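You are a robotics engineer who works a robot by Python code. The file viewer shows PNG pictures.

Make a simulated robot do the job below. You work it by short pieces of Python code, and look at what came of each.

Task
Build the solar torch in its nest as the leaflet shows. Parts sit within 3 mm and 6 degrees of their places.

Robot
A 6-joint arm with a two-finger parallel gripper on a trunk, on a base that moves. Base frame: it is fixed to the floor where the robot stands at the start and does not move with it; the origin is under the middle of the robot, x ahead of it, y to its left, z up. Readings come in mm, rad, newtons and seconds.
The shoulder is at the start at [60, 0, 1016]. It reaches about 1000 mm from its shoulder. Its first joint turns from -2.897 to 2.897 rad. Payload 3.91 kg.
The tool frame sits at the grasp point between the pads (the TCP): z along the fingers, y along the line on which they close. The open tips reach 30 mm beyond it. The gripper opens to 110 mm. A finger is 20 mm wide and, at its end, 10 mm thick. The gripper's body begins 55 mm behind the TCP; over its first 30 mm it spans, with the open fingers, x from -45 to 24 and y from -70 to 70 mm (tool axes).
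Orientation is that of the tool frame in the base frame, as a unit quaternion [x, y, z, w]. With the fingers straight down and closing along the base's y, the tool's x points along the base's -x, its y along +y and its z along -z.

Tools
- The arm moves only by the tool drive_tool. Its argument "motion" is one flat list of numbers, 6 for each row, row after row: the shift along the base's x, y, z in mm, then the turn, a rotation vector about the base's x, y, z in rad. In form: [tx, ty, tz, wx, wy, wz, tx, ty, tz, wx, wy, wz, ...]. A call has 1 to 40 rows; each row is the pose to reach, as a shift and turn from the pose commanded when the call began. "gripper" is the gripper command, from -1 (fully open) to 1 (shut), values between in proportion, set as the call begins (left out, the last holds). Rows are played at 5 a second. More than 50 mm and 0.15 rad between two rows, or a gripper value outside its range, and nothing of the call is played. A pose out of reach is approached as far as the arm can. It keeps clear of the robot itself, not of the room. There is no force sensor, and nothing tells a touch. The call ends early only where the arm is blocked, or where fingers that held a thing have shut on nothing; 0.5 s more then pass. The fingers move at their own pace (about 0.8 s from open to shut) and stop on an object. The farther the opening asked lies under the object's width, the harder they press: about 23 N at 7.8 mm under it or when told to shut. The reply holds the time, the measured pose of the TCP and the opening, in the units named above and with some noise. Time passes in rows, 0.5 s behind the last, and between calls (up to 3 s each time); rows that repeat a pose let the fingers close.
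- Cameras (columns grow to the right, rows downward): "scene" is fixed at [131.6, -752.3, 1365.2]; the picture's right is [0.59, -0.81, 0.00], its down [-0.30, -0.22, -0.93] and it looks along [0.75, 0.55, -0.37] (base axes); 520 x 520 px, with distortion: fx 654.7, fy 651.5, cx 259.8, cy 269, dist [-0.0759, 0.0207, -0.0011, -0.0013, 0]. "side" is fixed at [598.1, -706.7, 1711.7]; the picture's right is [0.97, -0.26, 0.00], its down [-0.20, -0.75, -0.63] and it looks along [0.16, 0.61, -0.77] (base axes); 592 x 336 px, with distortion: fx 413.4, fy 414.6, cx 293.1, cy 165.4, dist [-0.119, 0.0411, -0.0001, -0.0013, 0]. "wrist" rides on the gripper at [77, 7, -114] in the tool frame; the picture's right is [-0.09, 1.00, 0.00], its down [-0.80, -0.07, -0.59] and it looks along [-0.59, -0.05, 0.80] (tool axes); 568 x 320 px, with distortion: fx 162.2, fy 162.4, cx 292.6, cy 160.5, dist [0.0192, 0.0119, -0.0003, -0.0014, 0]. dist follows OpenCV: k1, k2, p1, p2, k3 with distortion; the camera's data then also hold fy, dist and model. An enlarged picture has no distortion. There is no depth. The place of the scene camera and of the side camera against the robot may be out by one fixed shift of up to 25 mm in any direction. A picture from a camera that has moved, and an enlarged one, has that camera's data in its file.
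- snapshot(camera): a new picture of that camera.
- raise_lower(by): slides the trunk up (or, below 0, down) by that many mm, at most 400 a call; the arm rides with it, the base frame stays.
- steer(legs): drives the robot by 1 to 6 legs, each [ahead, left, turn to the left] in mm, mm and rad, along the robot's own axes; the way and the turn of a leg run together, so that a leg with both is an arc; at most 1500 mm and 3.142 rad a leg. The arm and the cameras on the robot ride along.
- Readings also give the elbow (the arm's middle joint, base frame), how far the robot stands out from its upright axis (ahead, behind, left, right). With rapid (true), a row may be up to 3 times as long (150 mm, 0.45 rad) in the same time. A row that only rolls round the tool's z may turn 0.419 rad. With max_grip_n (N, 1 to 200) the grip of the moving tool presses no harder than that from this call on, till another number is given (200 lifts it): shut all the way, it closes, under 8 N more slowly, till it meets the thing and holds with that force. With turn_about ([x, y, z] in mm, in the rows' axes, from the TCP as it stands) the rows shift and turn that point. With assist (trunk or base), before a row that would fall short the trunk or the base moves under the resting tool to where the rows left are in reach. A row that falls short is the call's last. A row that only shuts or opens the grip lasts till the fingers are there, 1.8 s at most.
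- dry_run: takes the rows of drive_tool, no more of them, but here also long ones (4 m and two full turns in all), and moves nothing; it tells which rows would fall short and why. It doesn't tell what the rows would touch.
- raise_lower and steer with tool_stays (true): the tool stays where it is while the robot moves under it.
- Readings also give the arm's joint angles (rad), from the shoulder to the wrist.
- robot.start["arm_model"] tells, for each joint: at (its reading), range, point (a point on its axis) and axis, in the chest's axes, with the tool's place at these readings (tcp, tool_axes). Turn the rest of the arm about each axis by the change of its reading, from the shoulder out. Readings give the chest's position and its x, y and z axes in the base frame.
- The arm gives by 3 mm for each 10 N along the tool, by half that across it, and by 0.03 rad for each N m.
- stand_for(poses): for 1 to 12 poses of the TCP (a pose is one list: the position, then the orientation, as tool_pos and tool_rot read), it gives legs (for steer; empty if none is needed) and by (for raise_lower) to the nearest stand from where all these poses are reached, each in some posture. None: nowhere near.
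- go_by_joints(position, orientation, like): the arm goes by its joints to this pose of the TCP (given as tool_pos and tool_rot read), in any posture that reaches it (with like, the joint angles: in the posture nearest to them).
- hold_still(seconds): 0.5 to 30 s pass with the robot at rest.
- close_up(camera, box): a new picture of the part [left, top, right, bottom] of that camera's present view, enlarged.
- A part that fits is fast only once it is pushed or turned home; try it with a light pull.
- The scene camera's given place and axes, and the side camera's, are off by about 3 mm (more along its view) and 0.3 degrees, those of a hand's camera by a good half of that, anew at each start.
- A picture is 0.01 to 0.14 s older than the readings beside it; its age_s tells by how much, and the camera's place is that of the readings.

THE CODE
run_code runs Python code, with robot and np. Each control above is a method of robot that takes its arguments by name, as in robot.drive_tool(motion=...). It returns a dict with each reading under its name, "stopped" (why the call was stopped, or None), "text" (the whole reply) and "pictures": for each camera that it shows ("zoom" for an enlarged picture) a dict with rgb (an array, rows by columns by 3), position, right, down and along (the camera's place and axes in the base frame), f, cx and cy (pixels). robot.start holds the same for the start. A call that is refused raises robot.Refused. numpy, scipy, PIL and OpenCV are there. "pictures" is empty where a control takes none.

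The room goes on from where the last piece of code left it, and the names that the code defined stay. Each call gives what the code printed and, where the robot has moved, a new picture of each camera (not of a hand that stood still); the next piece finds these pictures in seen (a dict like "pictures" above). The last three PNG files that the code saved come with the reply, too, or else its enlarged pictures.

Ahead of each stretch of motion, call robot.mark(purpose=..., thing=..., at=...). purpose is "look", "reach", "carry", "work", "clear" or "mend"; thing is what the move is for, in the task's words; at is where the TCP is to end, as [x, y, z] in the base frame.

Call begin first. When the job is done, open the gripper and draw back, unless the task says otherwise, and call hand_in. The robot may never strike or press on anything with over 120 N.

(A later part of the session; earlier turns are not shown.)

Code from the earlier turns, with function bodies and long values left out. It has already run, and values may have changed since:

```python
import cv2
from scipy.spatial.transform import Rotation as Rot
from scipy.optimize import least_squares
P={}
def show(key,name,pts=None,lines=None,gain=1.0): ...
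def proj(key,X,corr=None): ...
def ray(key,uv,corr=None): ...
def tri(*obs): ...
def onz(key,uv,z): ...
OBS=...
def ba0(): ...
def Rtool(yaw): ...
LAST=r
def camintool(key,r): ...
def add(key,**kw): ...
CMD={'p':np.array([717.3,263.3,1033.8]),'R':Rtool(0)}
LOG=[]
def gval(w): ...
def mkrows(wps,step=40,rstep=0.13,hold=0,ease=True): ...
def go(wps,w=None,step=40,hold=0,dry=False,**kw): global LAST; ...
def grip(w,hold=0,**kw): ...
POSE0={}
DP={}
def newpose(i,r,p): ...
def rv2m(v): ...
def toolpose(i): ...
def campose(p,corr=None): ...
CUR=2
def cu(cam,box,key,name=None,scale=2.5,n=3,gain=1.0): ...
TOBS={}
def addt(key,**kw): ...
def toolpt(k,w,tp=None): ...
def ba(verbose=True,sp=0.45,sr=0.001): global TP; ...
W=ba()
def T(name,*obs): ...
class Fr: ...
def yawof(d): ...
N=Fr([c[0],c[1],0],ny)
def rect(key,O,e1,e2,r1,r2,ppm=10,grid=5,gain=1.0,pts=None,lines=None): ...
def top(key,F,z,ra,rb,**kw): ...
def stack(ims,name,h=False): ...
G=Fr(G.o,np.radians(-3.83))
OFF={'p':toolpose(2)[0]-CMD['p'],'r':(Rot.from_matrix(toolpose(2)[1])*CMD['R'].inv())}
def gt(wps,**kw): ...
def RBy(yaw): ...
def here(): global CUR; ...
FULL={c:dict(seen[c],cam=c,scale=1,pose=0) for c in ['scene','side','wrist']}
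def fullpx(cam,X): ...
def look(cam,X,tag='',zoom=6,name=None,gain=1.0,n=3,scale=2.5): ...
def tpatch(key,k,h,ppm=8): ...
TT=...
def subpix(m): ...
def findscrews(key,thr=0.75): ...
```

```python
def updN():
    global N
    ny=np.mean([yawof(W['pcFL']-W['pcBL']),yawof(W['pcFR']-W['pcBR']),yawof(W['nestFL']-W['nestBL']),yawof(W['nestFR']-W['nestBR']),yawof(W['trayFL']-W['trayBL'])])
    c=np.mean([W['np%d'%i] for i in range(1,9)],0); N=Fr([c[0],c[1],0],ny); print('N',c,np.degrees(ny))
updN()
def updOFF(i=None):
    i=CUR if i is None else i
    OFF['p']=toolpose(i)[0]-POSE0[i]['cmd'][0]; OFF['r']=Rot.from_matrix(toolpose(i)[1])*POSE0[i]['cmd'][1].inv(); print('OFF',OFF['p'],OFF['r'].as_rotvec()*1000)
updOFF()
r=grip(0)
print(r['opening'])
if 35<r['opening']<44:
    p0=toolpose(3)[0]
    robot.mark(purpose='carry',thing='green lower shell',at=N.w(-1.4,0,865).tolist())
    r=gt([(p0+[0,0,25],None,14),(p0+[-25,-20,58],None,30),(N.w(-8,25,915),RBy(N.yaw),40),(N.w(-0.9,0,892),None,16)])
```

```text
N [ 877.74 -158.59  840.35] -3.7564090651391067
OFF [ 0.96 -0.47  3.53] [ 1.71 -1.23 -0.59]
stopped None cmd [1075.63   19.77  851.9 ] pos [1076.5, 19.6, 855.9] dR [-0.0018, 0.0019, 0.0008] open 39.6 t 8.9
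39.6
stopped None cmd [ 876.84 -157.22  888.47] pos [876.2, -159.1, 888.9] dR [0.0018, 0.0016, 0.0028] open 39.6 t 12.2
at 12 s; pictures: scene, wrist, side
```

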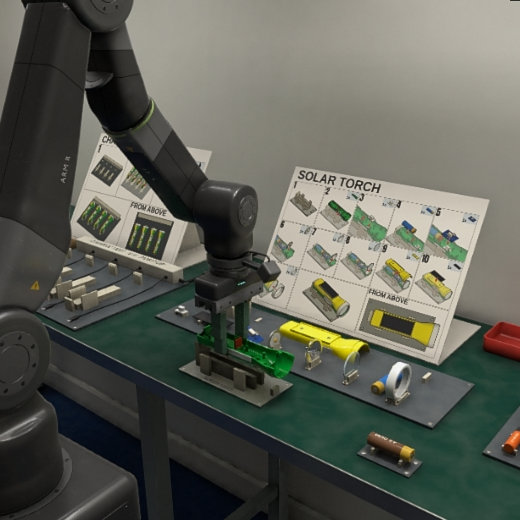

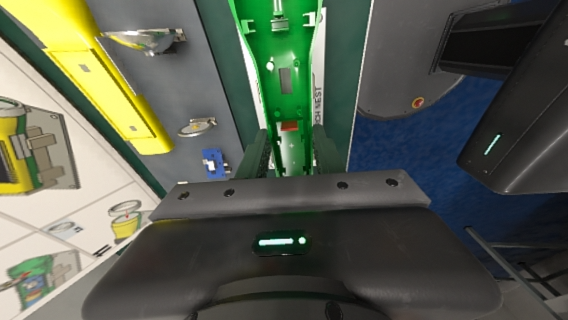

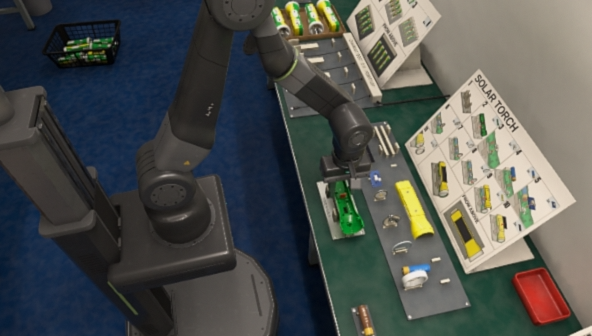

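```python
here()
t,R=toolpose(CUR)
ks=look('scene',t+R@[20,0,-60],'h'); kd=look('side',t+R@[20,0,-60],'h'); findscrews(ks); findscrews(kd)
cu('wrist',[225,55,405,156],'w4_a','a.png'); cu('wrist',[225,0,405,101],'w4_b'); cu('wrist',[150,110,270,178],'w4_p','b.png'); cu('wrist',[60,15,260,128],'w4_y','c.png')
look('scene',N.w(-20,0,850),'a'); look('scene',N.w(60,0,850),'b'); look('side',N.w(50,0,860),'a')
```

```text
pose 4 [ 875.51 -159.32  889.02] [ 876.2 -159.1  888.9] aim [ 877.8  -157.69  892.  ]
s4h [('gp2', -0.48, -1.3, 0.94), ('gp1', -0.52, -1.28, 0.94), ('gm1', -0.56, -1.13, 0.95), ('gm2', -0.62, -1.1, 0.95), ('dot', -0.55, -1.26, 0.99)]
d4h [('gp2', -0.35, -2.74, 0.96), ('gp1', -0.32, -2.69, 0.98), ('gm1', -0.28, -2.52, 0.96), ('gm2', -0.28, -2.43, 0.98), ('dot', -0.25, -2.53, 0.98)]
at 12 s; pictures: a.png, b.png, c.png
```

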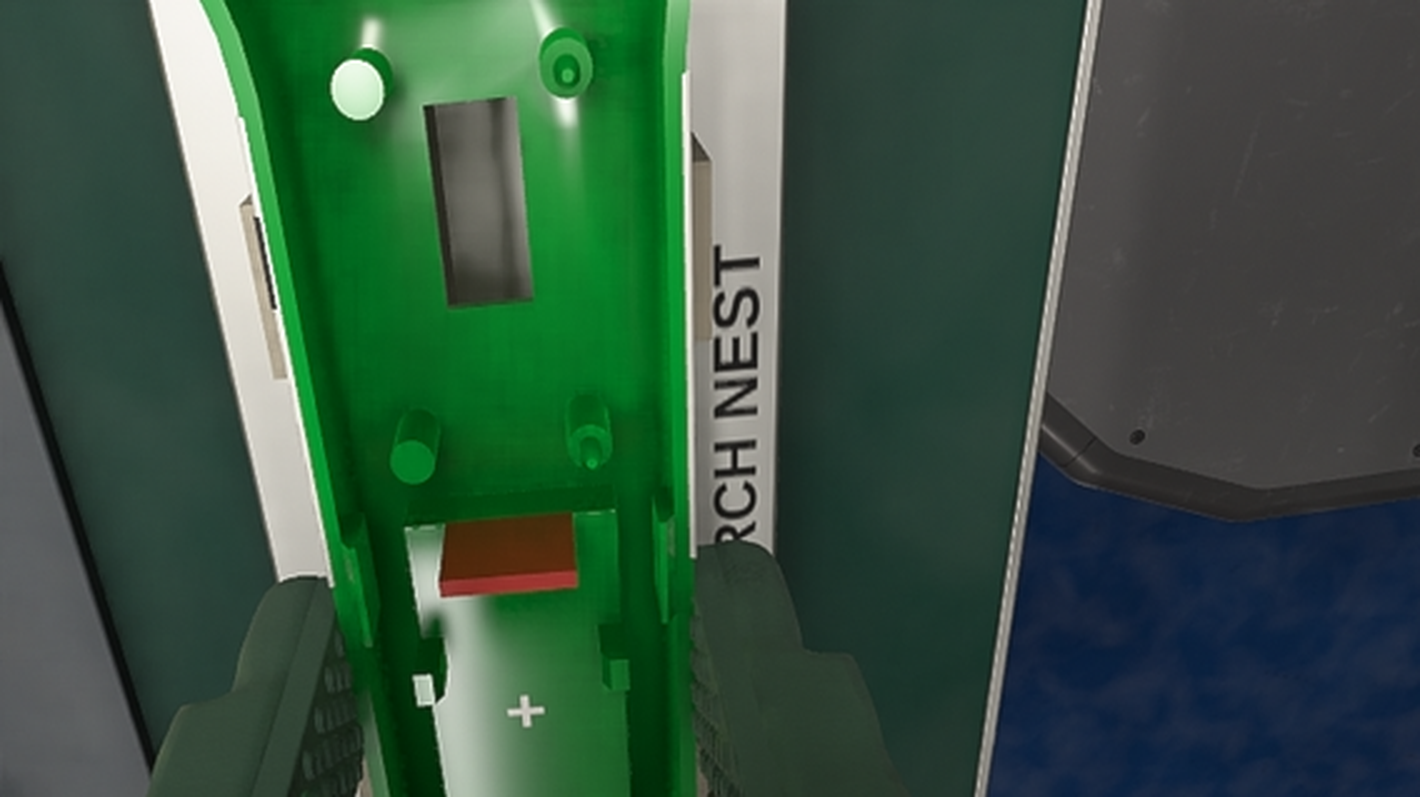

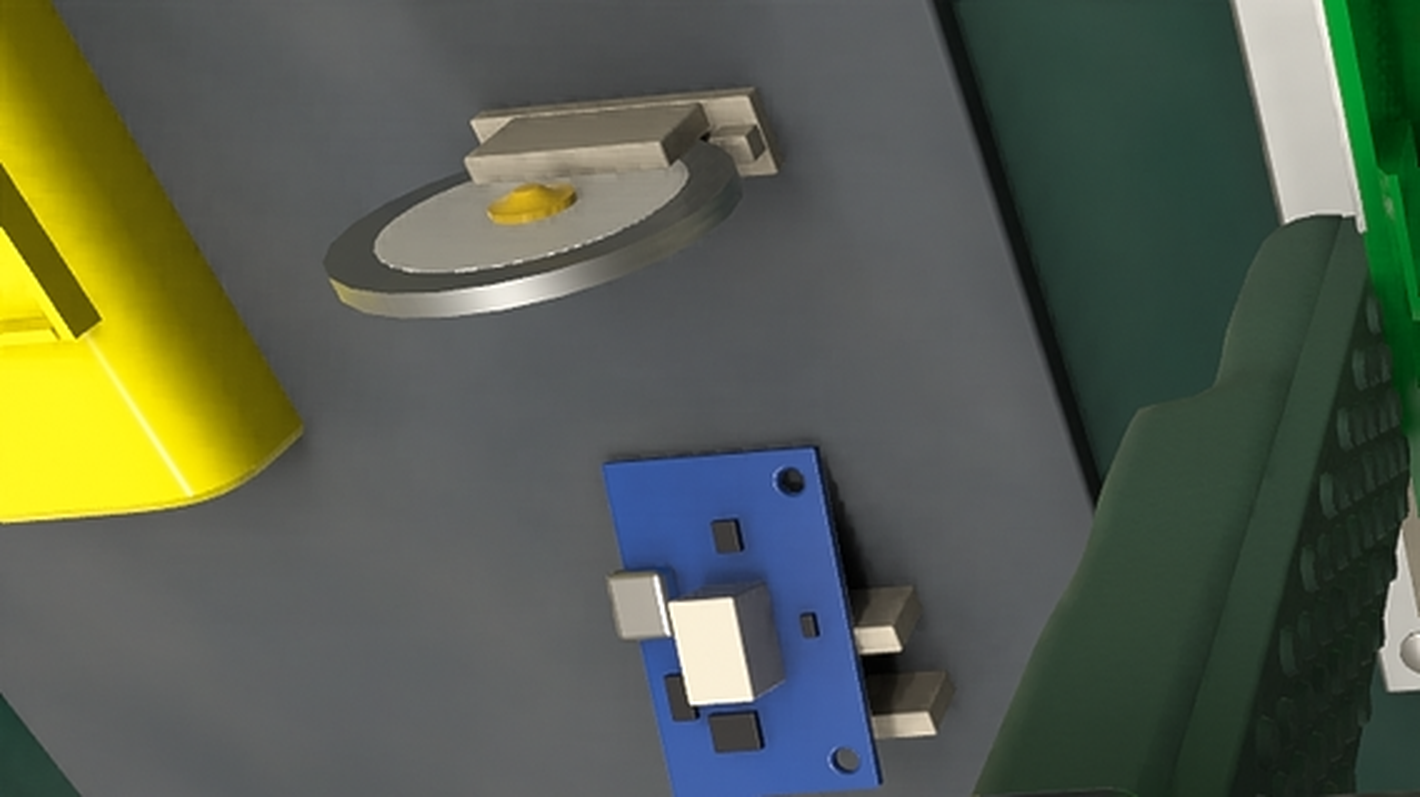

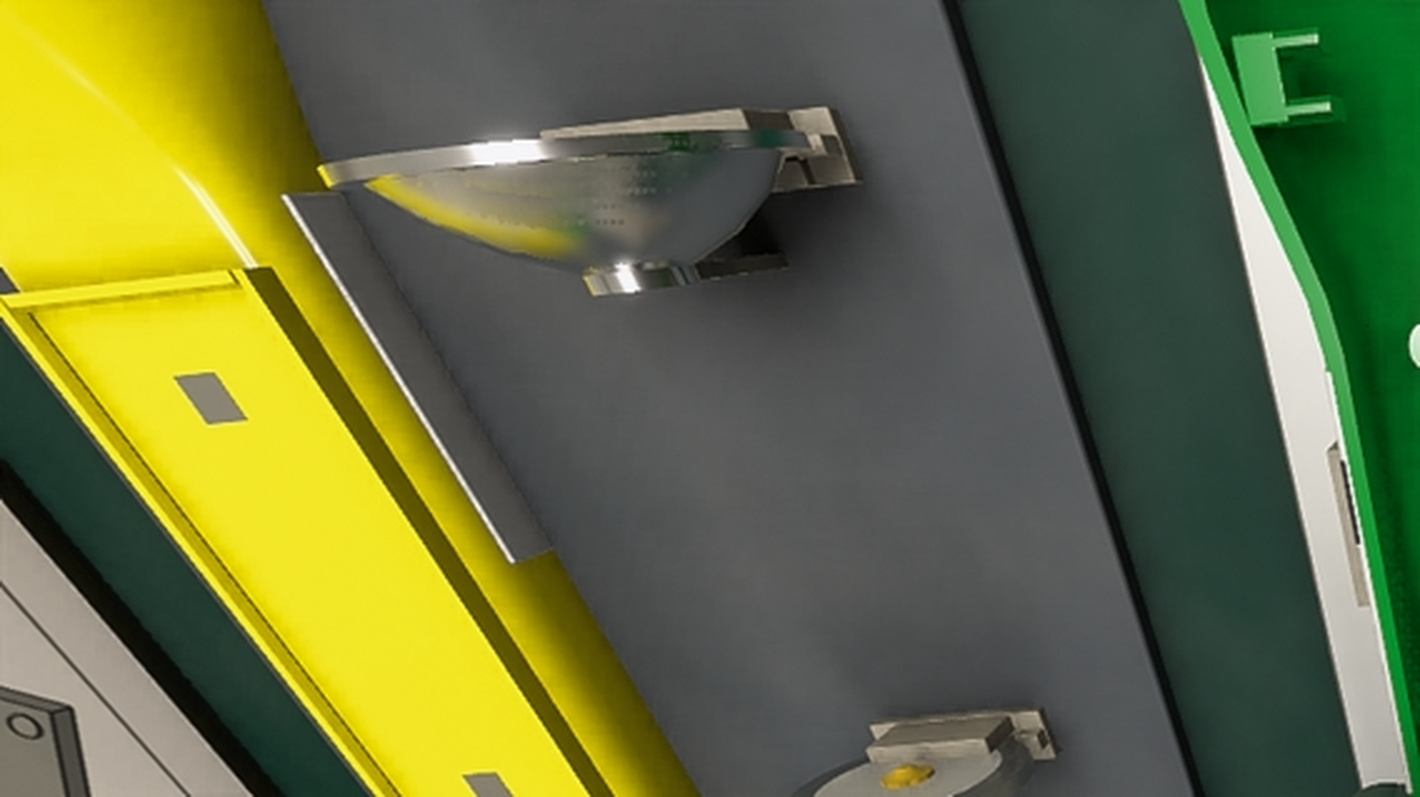

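```python
add('w4_p',pcbh1=(845,759),pcbh2=(789,481),pcbc3=(603,464),con1=(752,701),con2=(690,705),con3=(669,602),con4=(733,598))
add('w4_y',pad2=(210,398))
add('w4_a',np4=(711,160),np3=(711,339),np8=(240,204),np7=(275,379))
W.update(ba(sp=0.6)); updN(); updOFF()
print(N.l(toolpose(4)[0]))
show('s4a','a.png',gain=1.5); show('s4b','b.png',gain=1.5); show('d4a','c.png',gain=1.3)
```

```text
res w2_c post2 [-0.3  2.8]
  res s_nest np8 [1.77 3.56]
  res s_g gp4 [-2.62 -1.37]
  res w3_b pan3 [3.86 0.63]
  tres d2_f fm [-2.46 -0.56]
  tres d2_f fmb [-0.46 -4.41]
rms 0.6582778533555571
scene [12.65 -0.81 -0.16] [3.75 0.6  5.83]
side [10.3  -3.13 -2.82] [-0.62 -2.06 -2.43]
wrist [-1.76  1.49 -0.23] [-2.13  0.97  0.34]
TP [ 23.02 -64.19  25.16  45.83  24.35   6.47 -88.04   9.32  29.8    0.9 ]
0 [0. 0. 0.] [ 0.  0. -0.] cam-true [ 0.09 -0.32 -0.19] read-true [-0.09  0.32  0.19] true-cmd [-780.31  360.38   94.31] [   -1.62    -0.62 -1502.35]
1 [-0.52 -0.03 -0.16] [0.01 0.07 0.12] cam-true [ 0.14 -0.01  0.62] read-true [ 0.9   0.07 -0.3 ] true-cmd [-364.    244.23   93.5 ] [   -1.51    -2.26 -1504.  ]
2 [ 0.29 -0.14 -0.47] [-0.37 -0.36  0.5 ] cam-true [ 0.13 -0.03  0.38] read-true [-0.71  0.32  0.57] true-cmd [ 0.61 -0.32  2.53] [ 0.91 -1.8  -3.09]
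3 [-0.19  0.08 -0.15] [-0.43  0.06 -1.27] cam-true [ 0.38 -0.13  0.02] read-true [ 0.01 -0.04  0.27] true-cmd [ 0.96 -0.53  3.22] [ 1.45 -1.64 -0.45]
4 [0.41 0.09 0.95] [ 1.07  1.25 -0.  ] cam-true [-0.75 -0.2  -0.88] read-true [-0.06  0.02 -1.01] true-cmd [-0.58 -1.9   1.44] [2.55 2.96 2.96]
N [ 877.54 -159.07  840.05] -3.749030212372817
OFF [-0.58 -1.9   1.44] [2.55 2.96 2.96]
[  0.13  -1.27 889.91]
at 12 s; pictures: a.png, b.png, c.png
```

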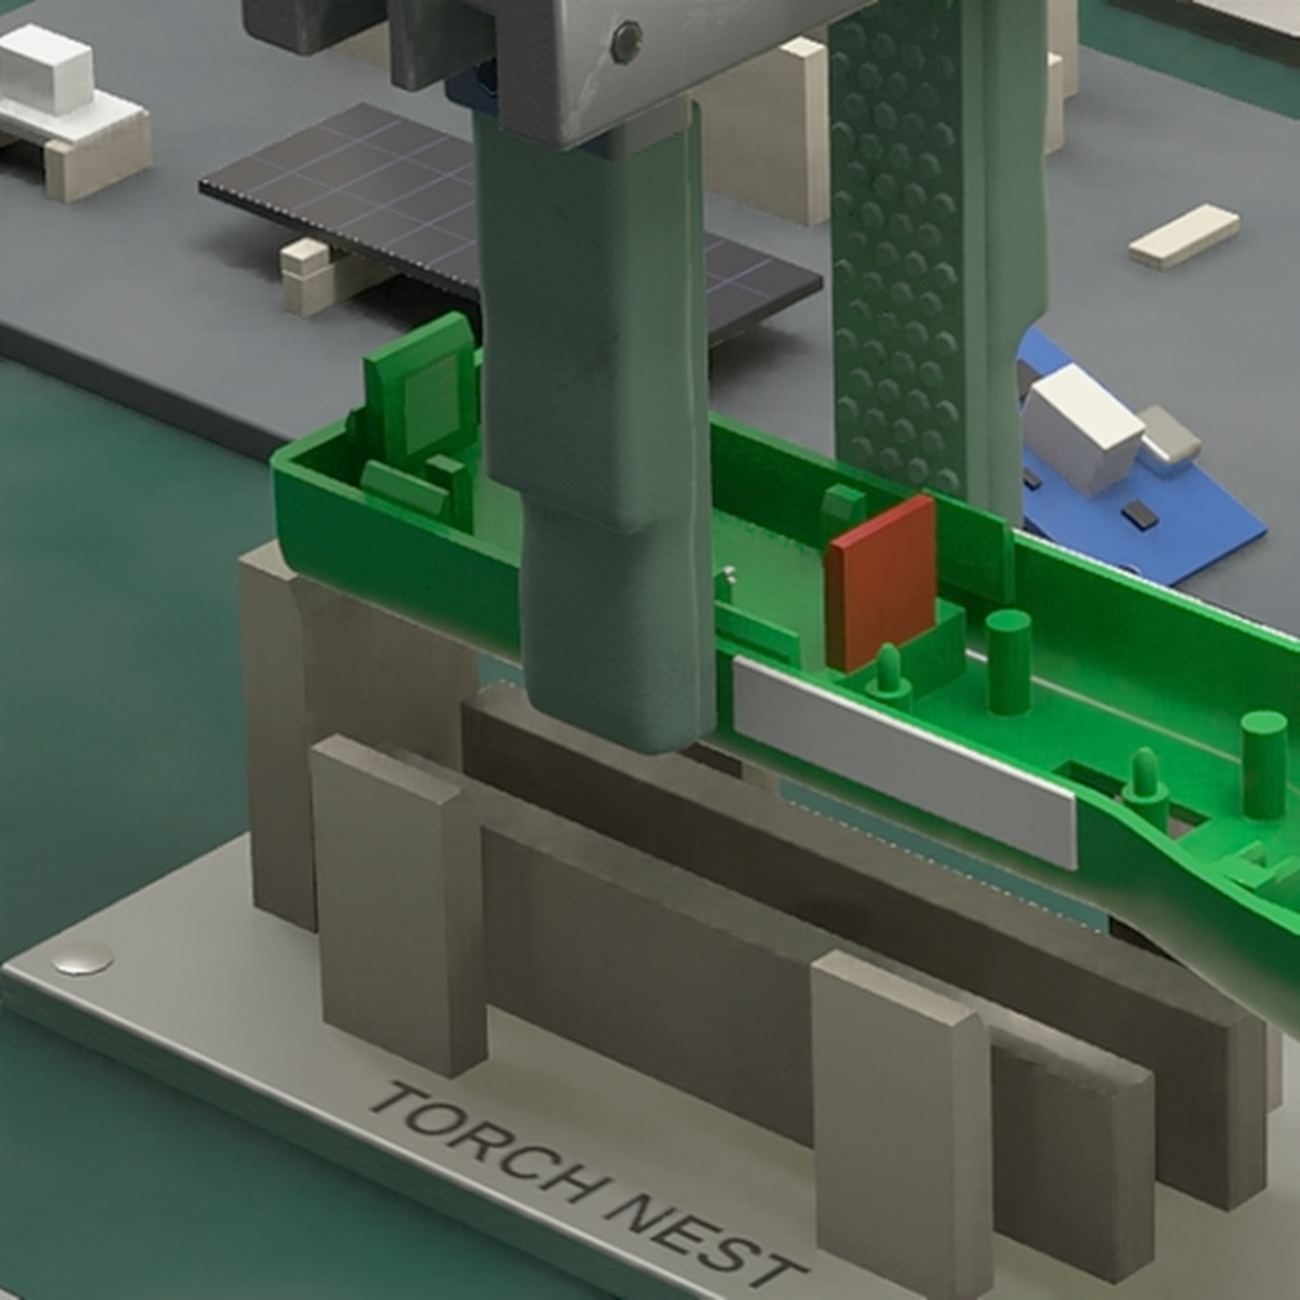

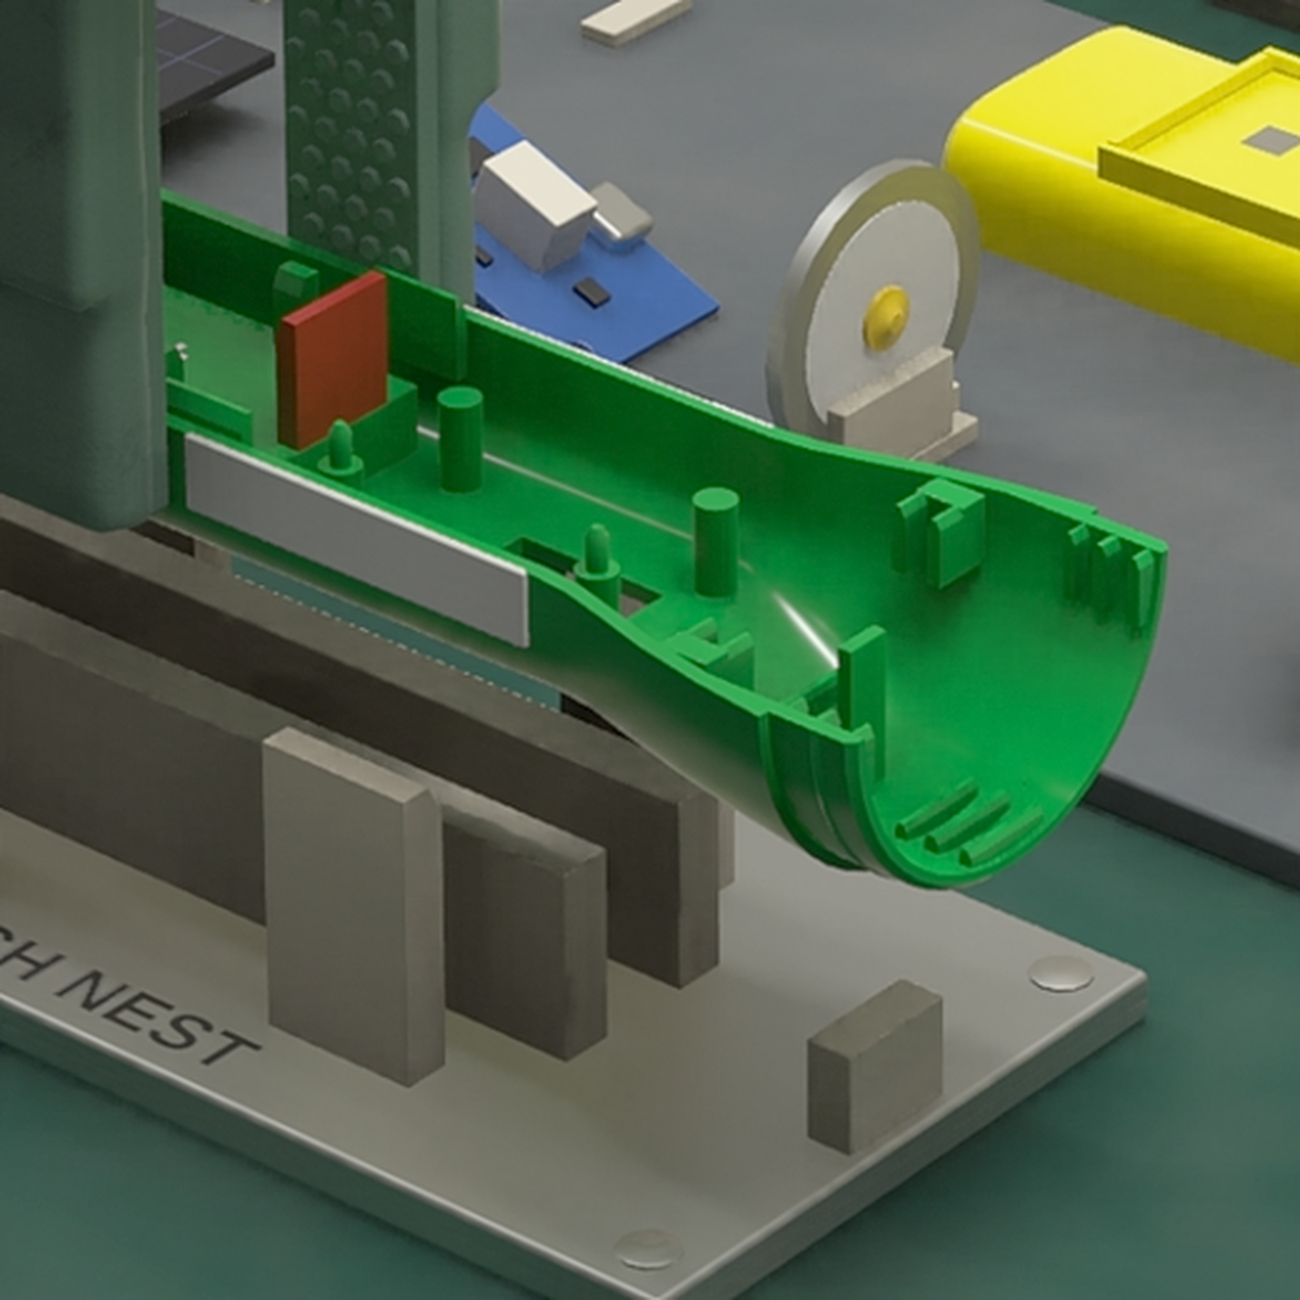

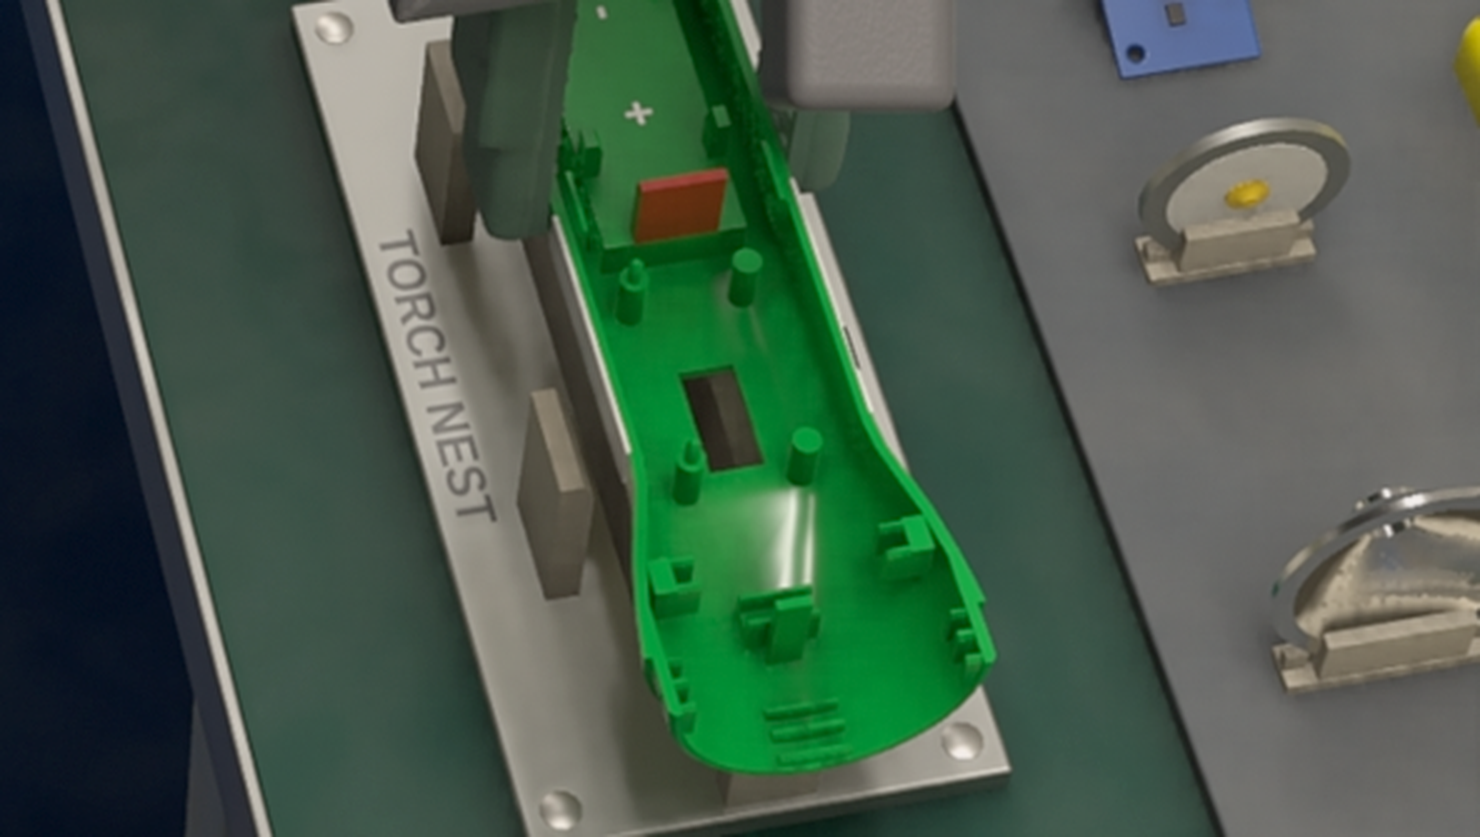

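```python
add('w4_a',h_plus=(525.5,711),h_post1=(413,461),h_post2=(357.5,89))
add('s4a',h_post1=(1008,621),h_post2=(1264,724)); add('s4b',h_post1=(460,398),h_post2=(716,499),h_stepR=(1098,509),h_stepL=(757,714))
add('d4a',h_plus=(638,112),h_post1=(747,260),h_post2=(807,439),h_stepR=(986,601),h_stepL=(644,660))
for k in ['h_plus','h_post1','h_post2','h_stepR','h_stepL']:
    X,e=tri(*OBS[k]); print(k,N.l(X),e, G.l(W[k[2:]]))
print([G.l(W['gp%d'%i]) for i in [1,4]], N.l(W['stop1']),N.l(W['stop2']))
```

```text
h_plus [ -9.12  -0.97 864.43] [0.08, 0.08] [-106.66    0.79  829.25]
h_post1 [ 24.62   8.42 865.83] [0.26, 0.24, 0.12, 0.19] [-72.48  10.19 831.27]
h_post2 [ 60.6   8.5 865.8] [0.21, 0.24, 0.11, 0.17] [-36.29  10.11 831.28]
h_stepR [ 97.55  27.13 869.53] [0.17, 0.17] [ -0.12  28.12 835.65]
h_stepL [ 97.71 -29.46 870.02] [0.45, 0.45] [  0.12 -28.12 835.85]
[array([-142.96,  -27.05,  830.59]), array([-47.77, -26.97, 830.54])] [-72.3  -14.05 850.18] [-72.07  14.05 850.18]
at 12 s; pictures: none, as the robot has not moved
```

```python
def rel(*steps,F=None,**kw):
    F=F or N
    return go([(CMD['p']+F.R@np.array(s[:3],float),None)+tuple(s[3:]) for s in steps],**kw)
def fixpose(i=None,keys=None):
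    i=CUR if i is None else i
    ob=[(k,key,uv) for k in TOBS for key,uv in TOBS[k] if P[key]['pose']==i and key[0]!='w']
    ow=[(k,key,uv) for k in OBS if k in W for key,uv in OBS[k] if P[key]['pose']==i and key[0]=='w']
    def res(x):
        DP[i]=x; t,R=toolpose(i)
        return np.concatenate([proj(key,t+R@toolpt(k,POSE0[i]['w']))-uv for k,key,uv in ob]+[(proj(key,W[k])-uv)/1.5 for k,key,uv in ow]+[x[:3]/0.8,x[3:]/0.0012])
    s=least_squares(res,DP[i].copy(),x_scale=[1,1,1,.001,.001,.001]); res(s.x.copy())
    print('fix',i,len(ob),len(ow),'rms',np.sqrt(np.mean(s.fun**2)).round(2),s.x[:3],s.x[3:]*1000,'TCP in N',N.l(toolpose(i)[0]))
def meas():
    here(); t,R=toolpose(CUR)
    findscrews(look('scene',t+R@[20,0,-60],'h',n=2)); findscrews(look('side',t+R@[20,0,-60],'h',n=2)); fixpose()
r=rel((-1.2,1.3,-4,3),(-1.3,1.3,-25.7,4))
meas()
look('scene',N.w(-20,0,840),'a','a.png',gain=1.5) if False else None
k1=look('scene',N.w(-20,0,840),'a',name='a.png',gain=1.5); k2=look('scene',N.w(60,0,840),'b',name='b.png',gain=1.5); cu('wrist',[225,55,405,156],'w5_a','c.png')
```

```text
stopped None cmd [ 878.22 -156.01  862.77] pos [878.4, -157.1, 865.2] dR [0.0018, 0.0016, 0.0028] open 39.6 t 13.8
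pose 5 [ 878.38 -157.33  865.09] [ 878.4 -157.1  865.2] aim [ 877.64 -157.9   864.21]
s5h [('gp2', -1.49, 0.47, 0.94), ('gp1', -1.55, 0.52, 0.95), ('gm1', -1.76, 0.69, 0.96), ('gm2', -1.87, 0.75, 0.96), ('dot', -1.67, 0.48, 0.98)]
d5h [('gp2', -0.81, 0.28, 0.96), ('gp1', -0.8, 0.24, 0.96), ('gm1', -0.89, 0.55, 0.98), ('gm2', -0.85, 0.51, 0.97), ('dot', -0.88, 0.48, 0.98)]
fix 5 10 0 rms 1.09 [ 0.73 -0.63 -0.04] [ 0.14  0.88 -0.88] TCP in N [ -1.32   1.5  865.11]
at 14 s; pictures: scene, wrist, side, a.png, b.png, c.png
```

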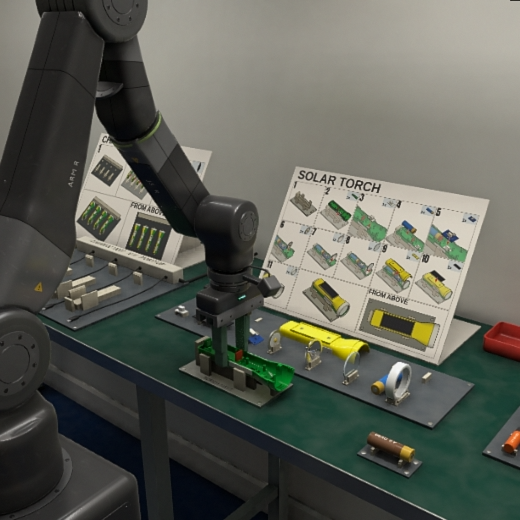

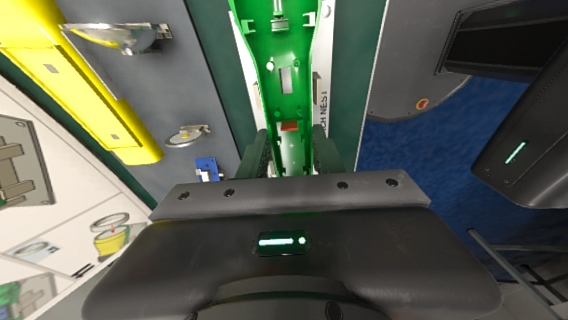

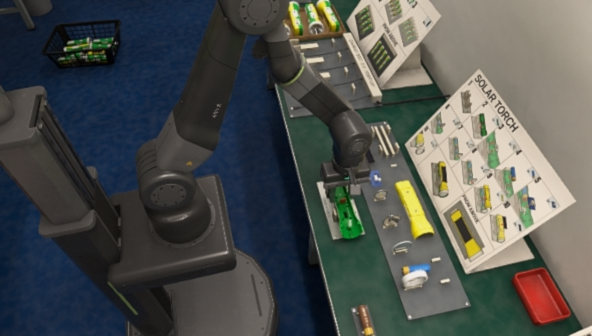

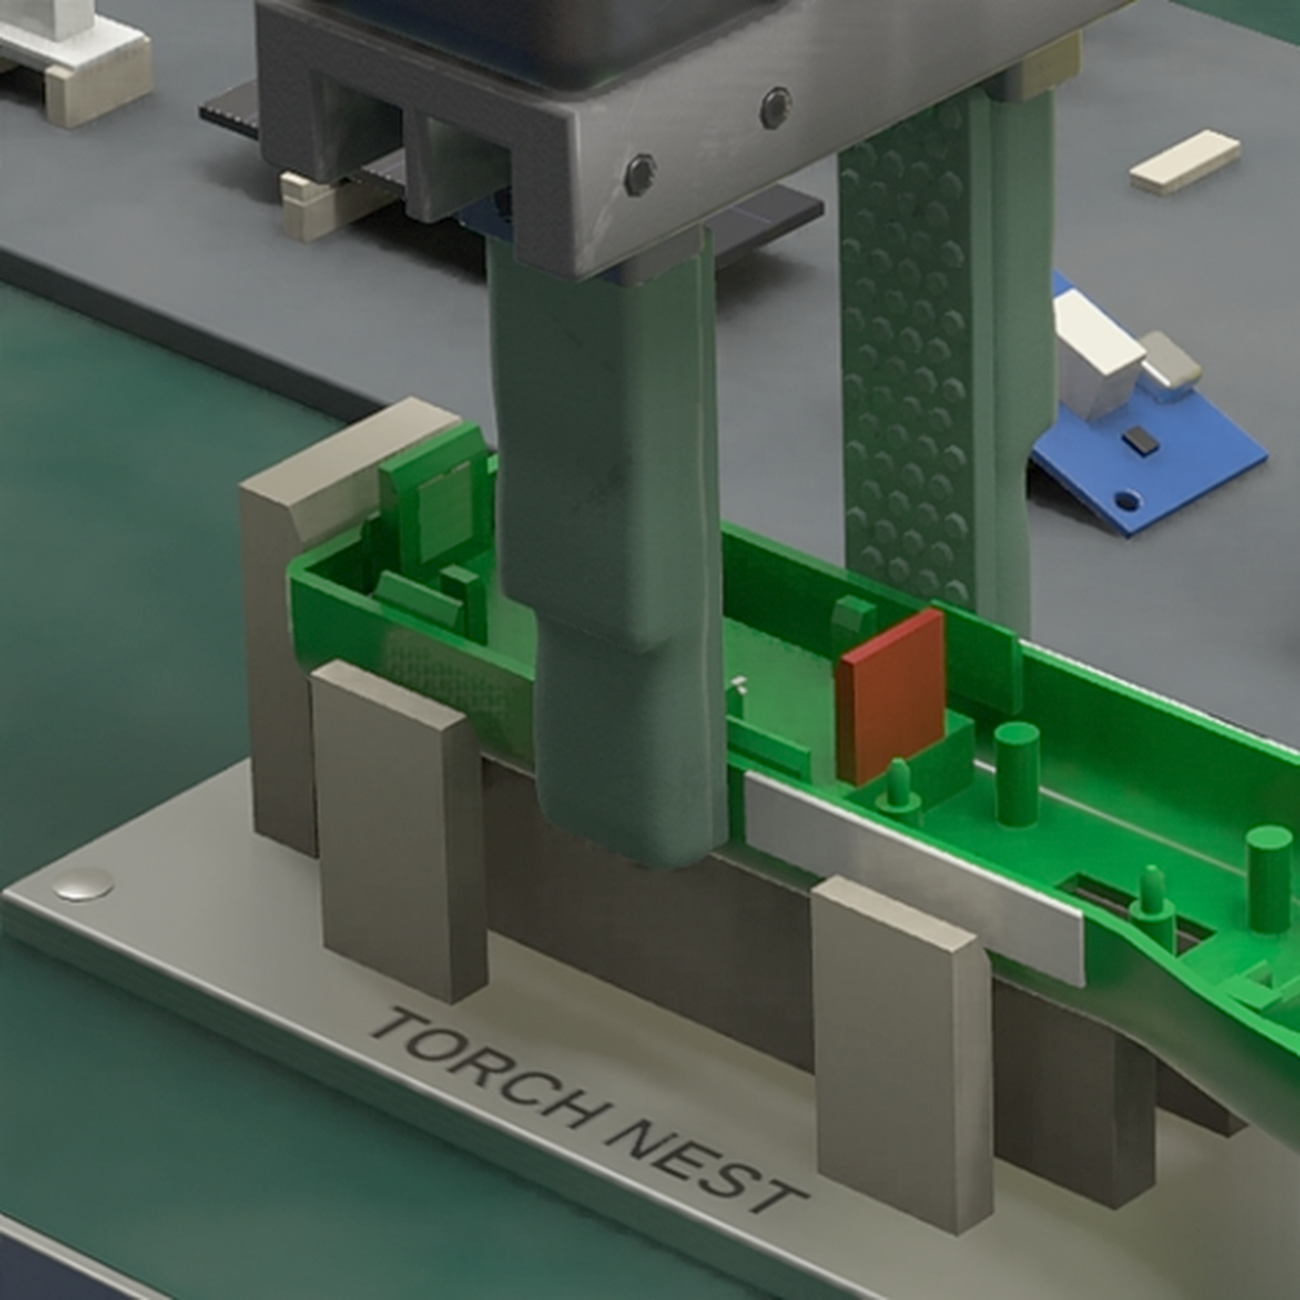

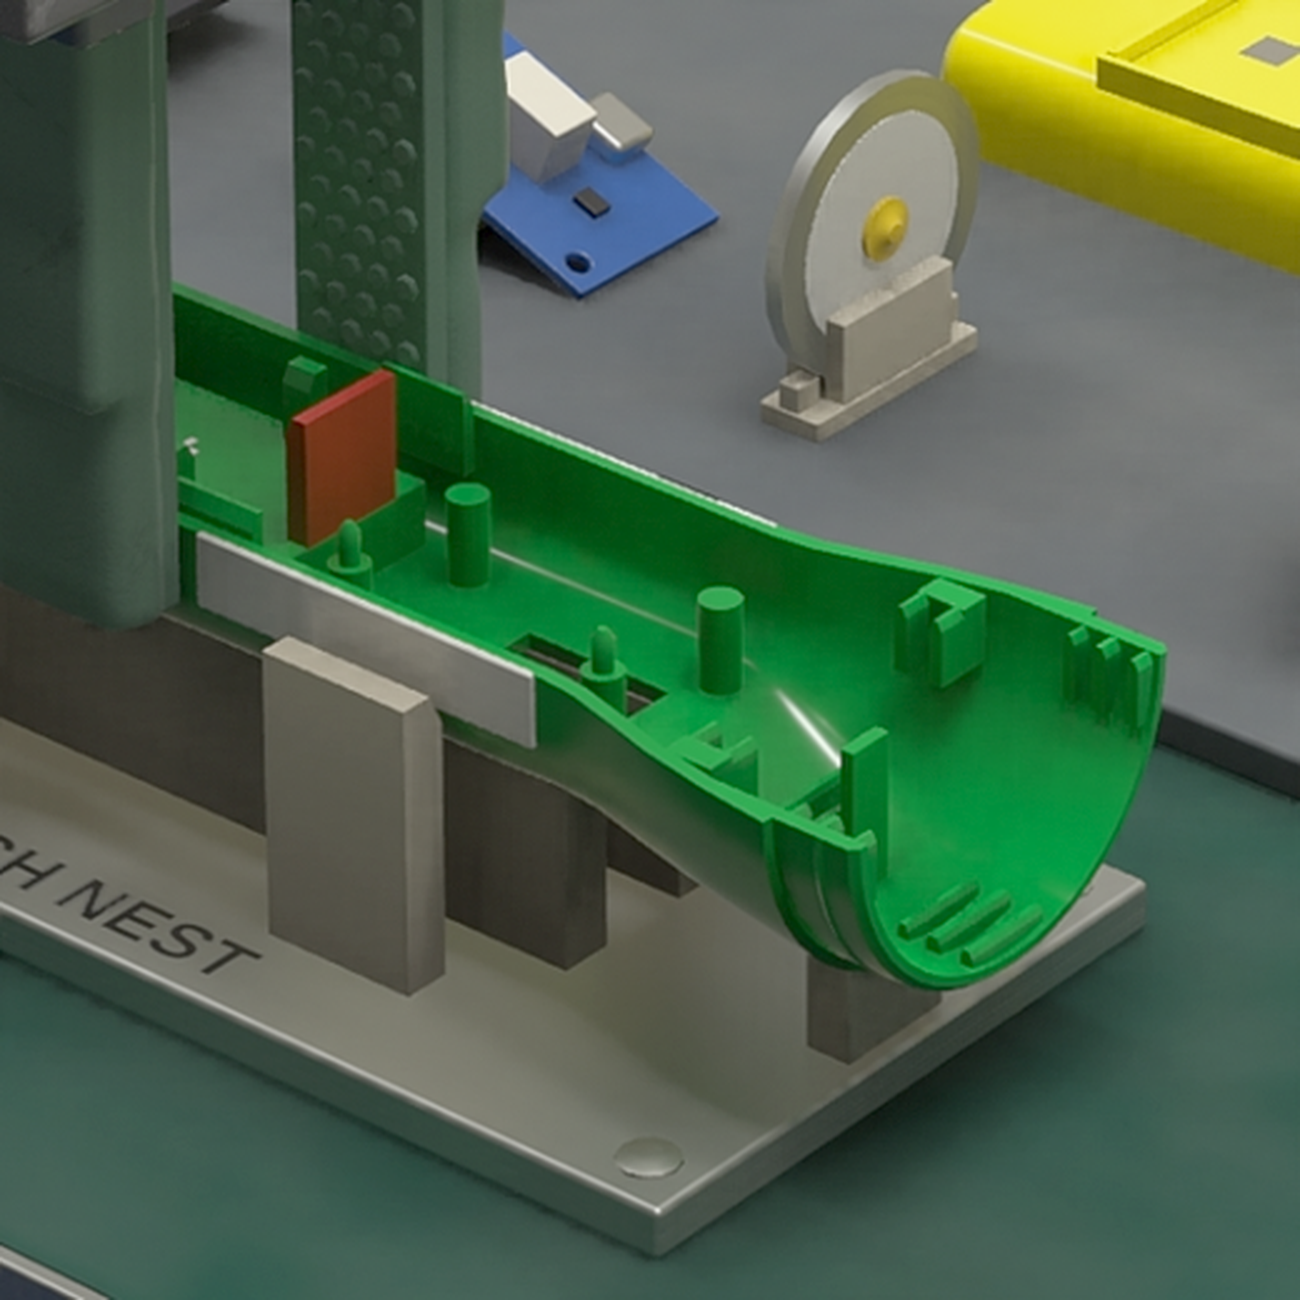

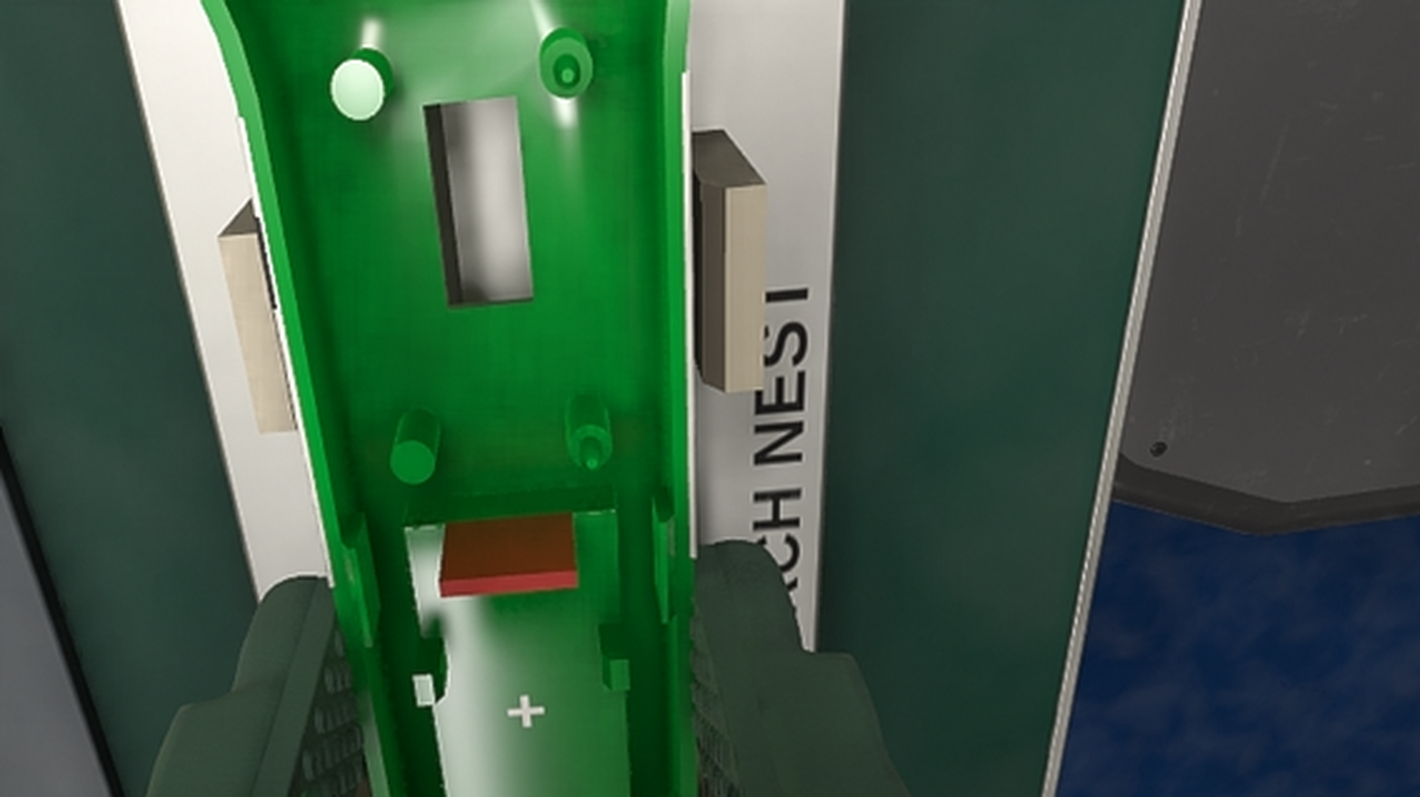

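```python
add('w5_a',np4=(766,183),np3=(762,389),np8=(218,237),np7=(260,432))
fixpose()
for o in [[('w5_a',(413,461)),('s5a',(1017,734)),('s5b',(468,494))],[('w5_a',(357.5,89)),('s5a',(1269,838)),('s5b',(721,598))]]:
    X,e=tri(*o); print(N.l(X),e)
print(LOG[-2][2]['text']); print(LOG[-1][2]['text'])
stack([rect('s_nest',N.w(47.5,0,0),N.R[:,1],[0,0,1],(-32,32),(800,850),ppm=12),rect('s5b',N.w(47.5,0,0),N.R[:,1],[0,0,1],(-32,32),(800,850),ppm=12,gain=1.5)],'a.png',h=True)
```

```text
fix 5 10 4 rms 1.08 [ 0.63 -0.52  0.03] [ 1.79  1.79 -0.9 ] TCP in N [ -1.43   1.39 865.17]
[ 23.18  10.95 841.16] [0.21, 0.08, 0.18]
[ 59.12  11.   841.19] [0.2, 0.15, 0.1]
clock: 12.2
tool_pos: [876.2, -159.1, 888.9]
tool_rot: [-0.685, 0.729, 0.001, -0.001]
opening: 39.6
joint angles: [-0.058, 0.592, 0.0, 1.838, 0.0, 0.717, -1.45]
elbow: [676.0, -107.6, 1400.7]
joints allow a turn about the tool's z of: [4.363, -1.571]
trunk travel left (down, up): [-431.0, 109.0]
robot x, y, heading: [417.1, -115.3, -0.006]
stands out: [517.0, 280.0, 280.0, 280.0]
chest position: [417.8, -117.0, 1015.6]
chest axes: [[1.0, -0.0016, -0.0009], [0.0016, 1.0, 0.0], [0.0009, 0.0, 1.0]]
clock: 13.8
tool_pos: [878.4, -157.1, 865.2]
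tool_rot: [-0.685, 0.729, 0.001, -0.001]
opening: 39.6
joint angles: [-0.061, 0.651, 0.0, 1.841, 0.0, 0.651, -1.447]
elbow: [694.9, -103.5, 1391.0]
joints allow a turn about the tool's z of: [4.363, -1.571]
trunk travel left (down, up): [-431.0, 109.0]
robot x, y, heading: [417.1, -115.3, -0.006]
stands out: [520.0, 280.0, 280.0, 280.0]
chest position: [418.0, -117.0, 1015.7]
chest axes: [[1.0, -0.0016, -0.0011], [0.0016, 1.0, 0.0], [0.0011, 0.0, 1.0]]
at 14 s; pictures: a.png
```

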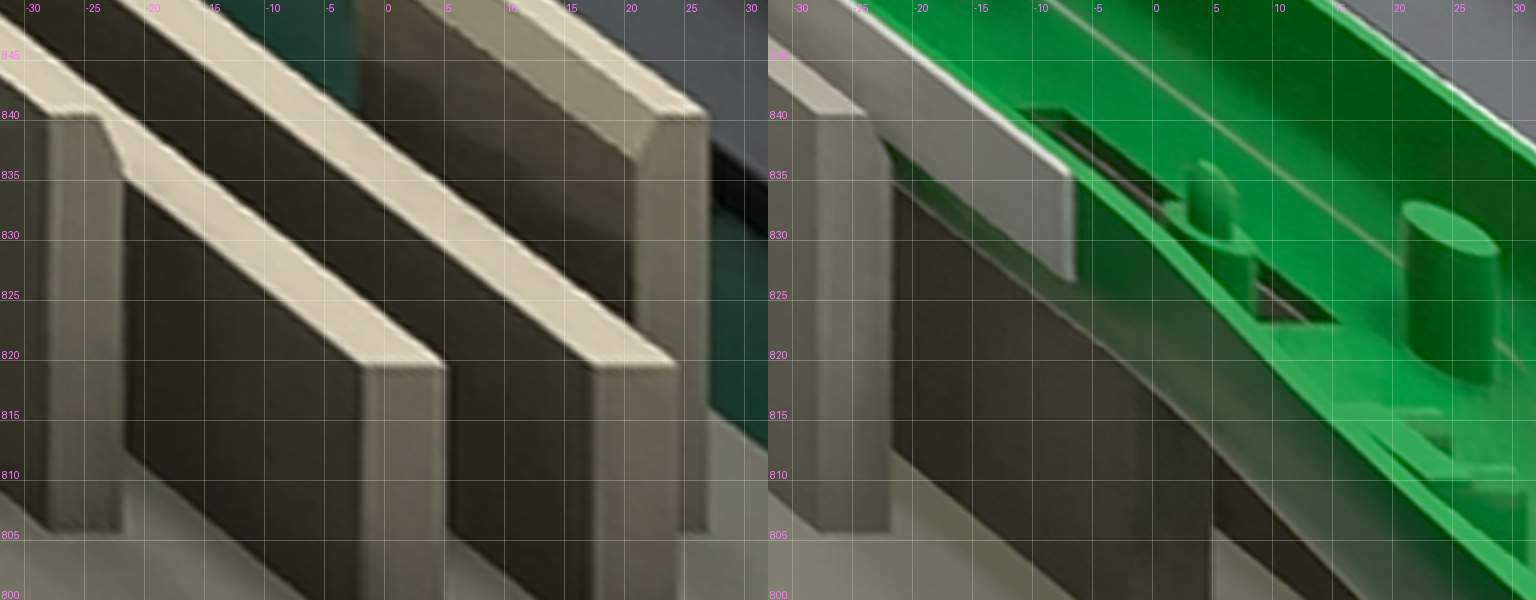

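```python
robot.mark(purpose='work',thing='green lower shell',at=N.w(-1.4,0.3,864.7).tolist())
r=rel((0,-0.9,-0.3,1),(0,-0.9,-2.0,1))
meas()
k1=look('scene',N.w(-20,0,840),'a',gain=1.5); k2=look('scene',N.w(60,0,840),'b',name='b.png',gain=1.5); cu('wrist',[225,55,405,156],'w6_a','c.png')
```

```text
stopped None cmd [ 877.32 -155.95  860.77] pos [877.9, -157.2, 865.1] dR [0.0003, 0.0002, 0.0028] open 39.6 t 14.5
pose 6 [ 877.45 -157.24  865.22] [ 877.9 -157.2  865.1] aim [ 876.74 -157.85  862.21]
s6h [('gp2', -1.67, 0.52, 0.94), ('gp1', -1.74, 0.56, 0.94), ('gm1', -1.96, 0.74, 0.96), ('gm2', -2.04, 0.78, 0.96), ('dot', -1.87, 0.53, 0.98)]
d6h [('gp2', -0.96, 0.3, 0.96), ('gp1', -0.94, 0.29, 0.96), ('gm1', -1.01, 0.53, 0.97), ('gm2', -1.01, 0.58, 0.97), ('dot', -1.01, 0.57, 0.98)]
fix 6 10 0 rms 1.14 [ 0.87 -0.68 -0.05] [ 0.2   0.87 -0.86] TCP in N [ -1.24   0.92 865.12]
at 15 s; pictures: scene, wrist, side, b.png, c.png
```

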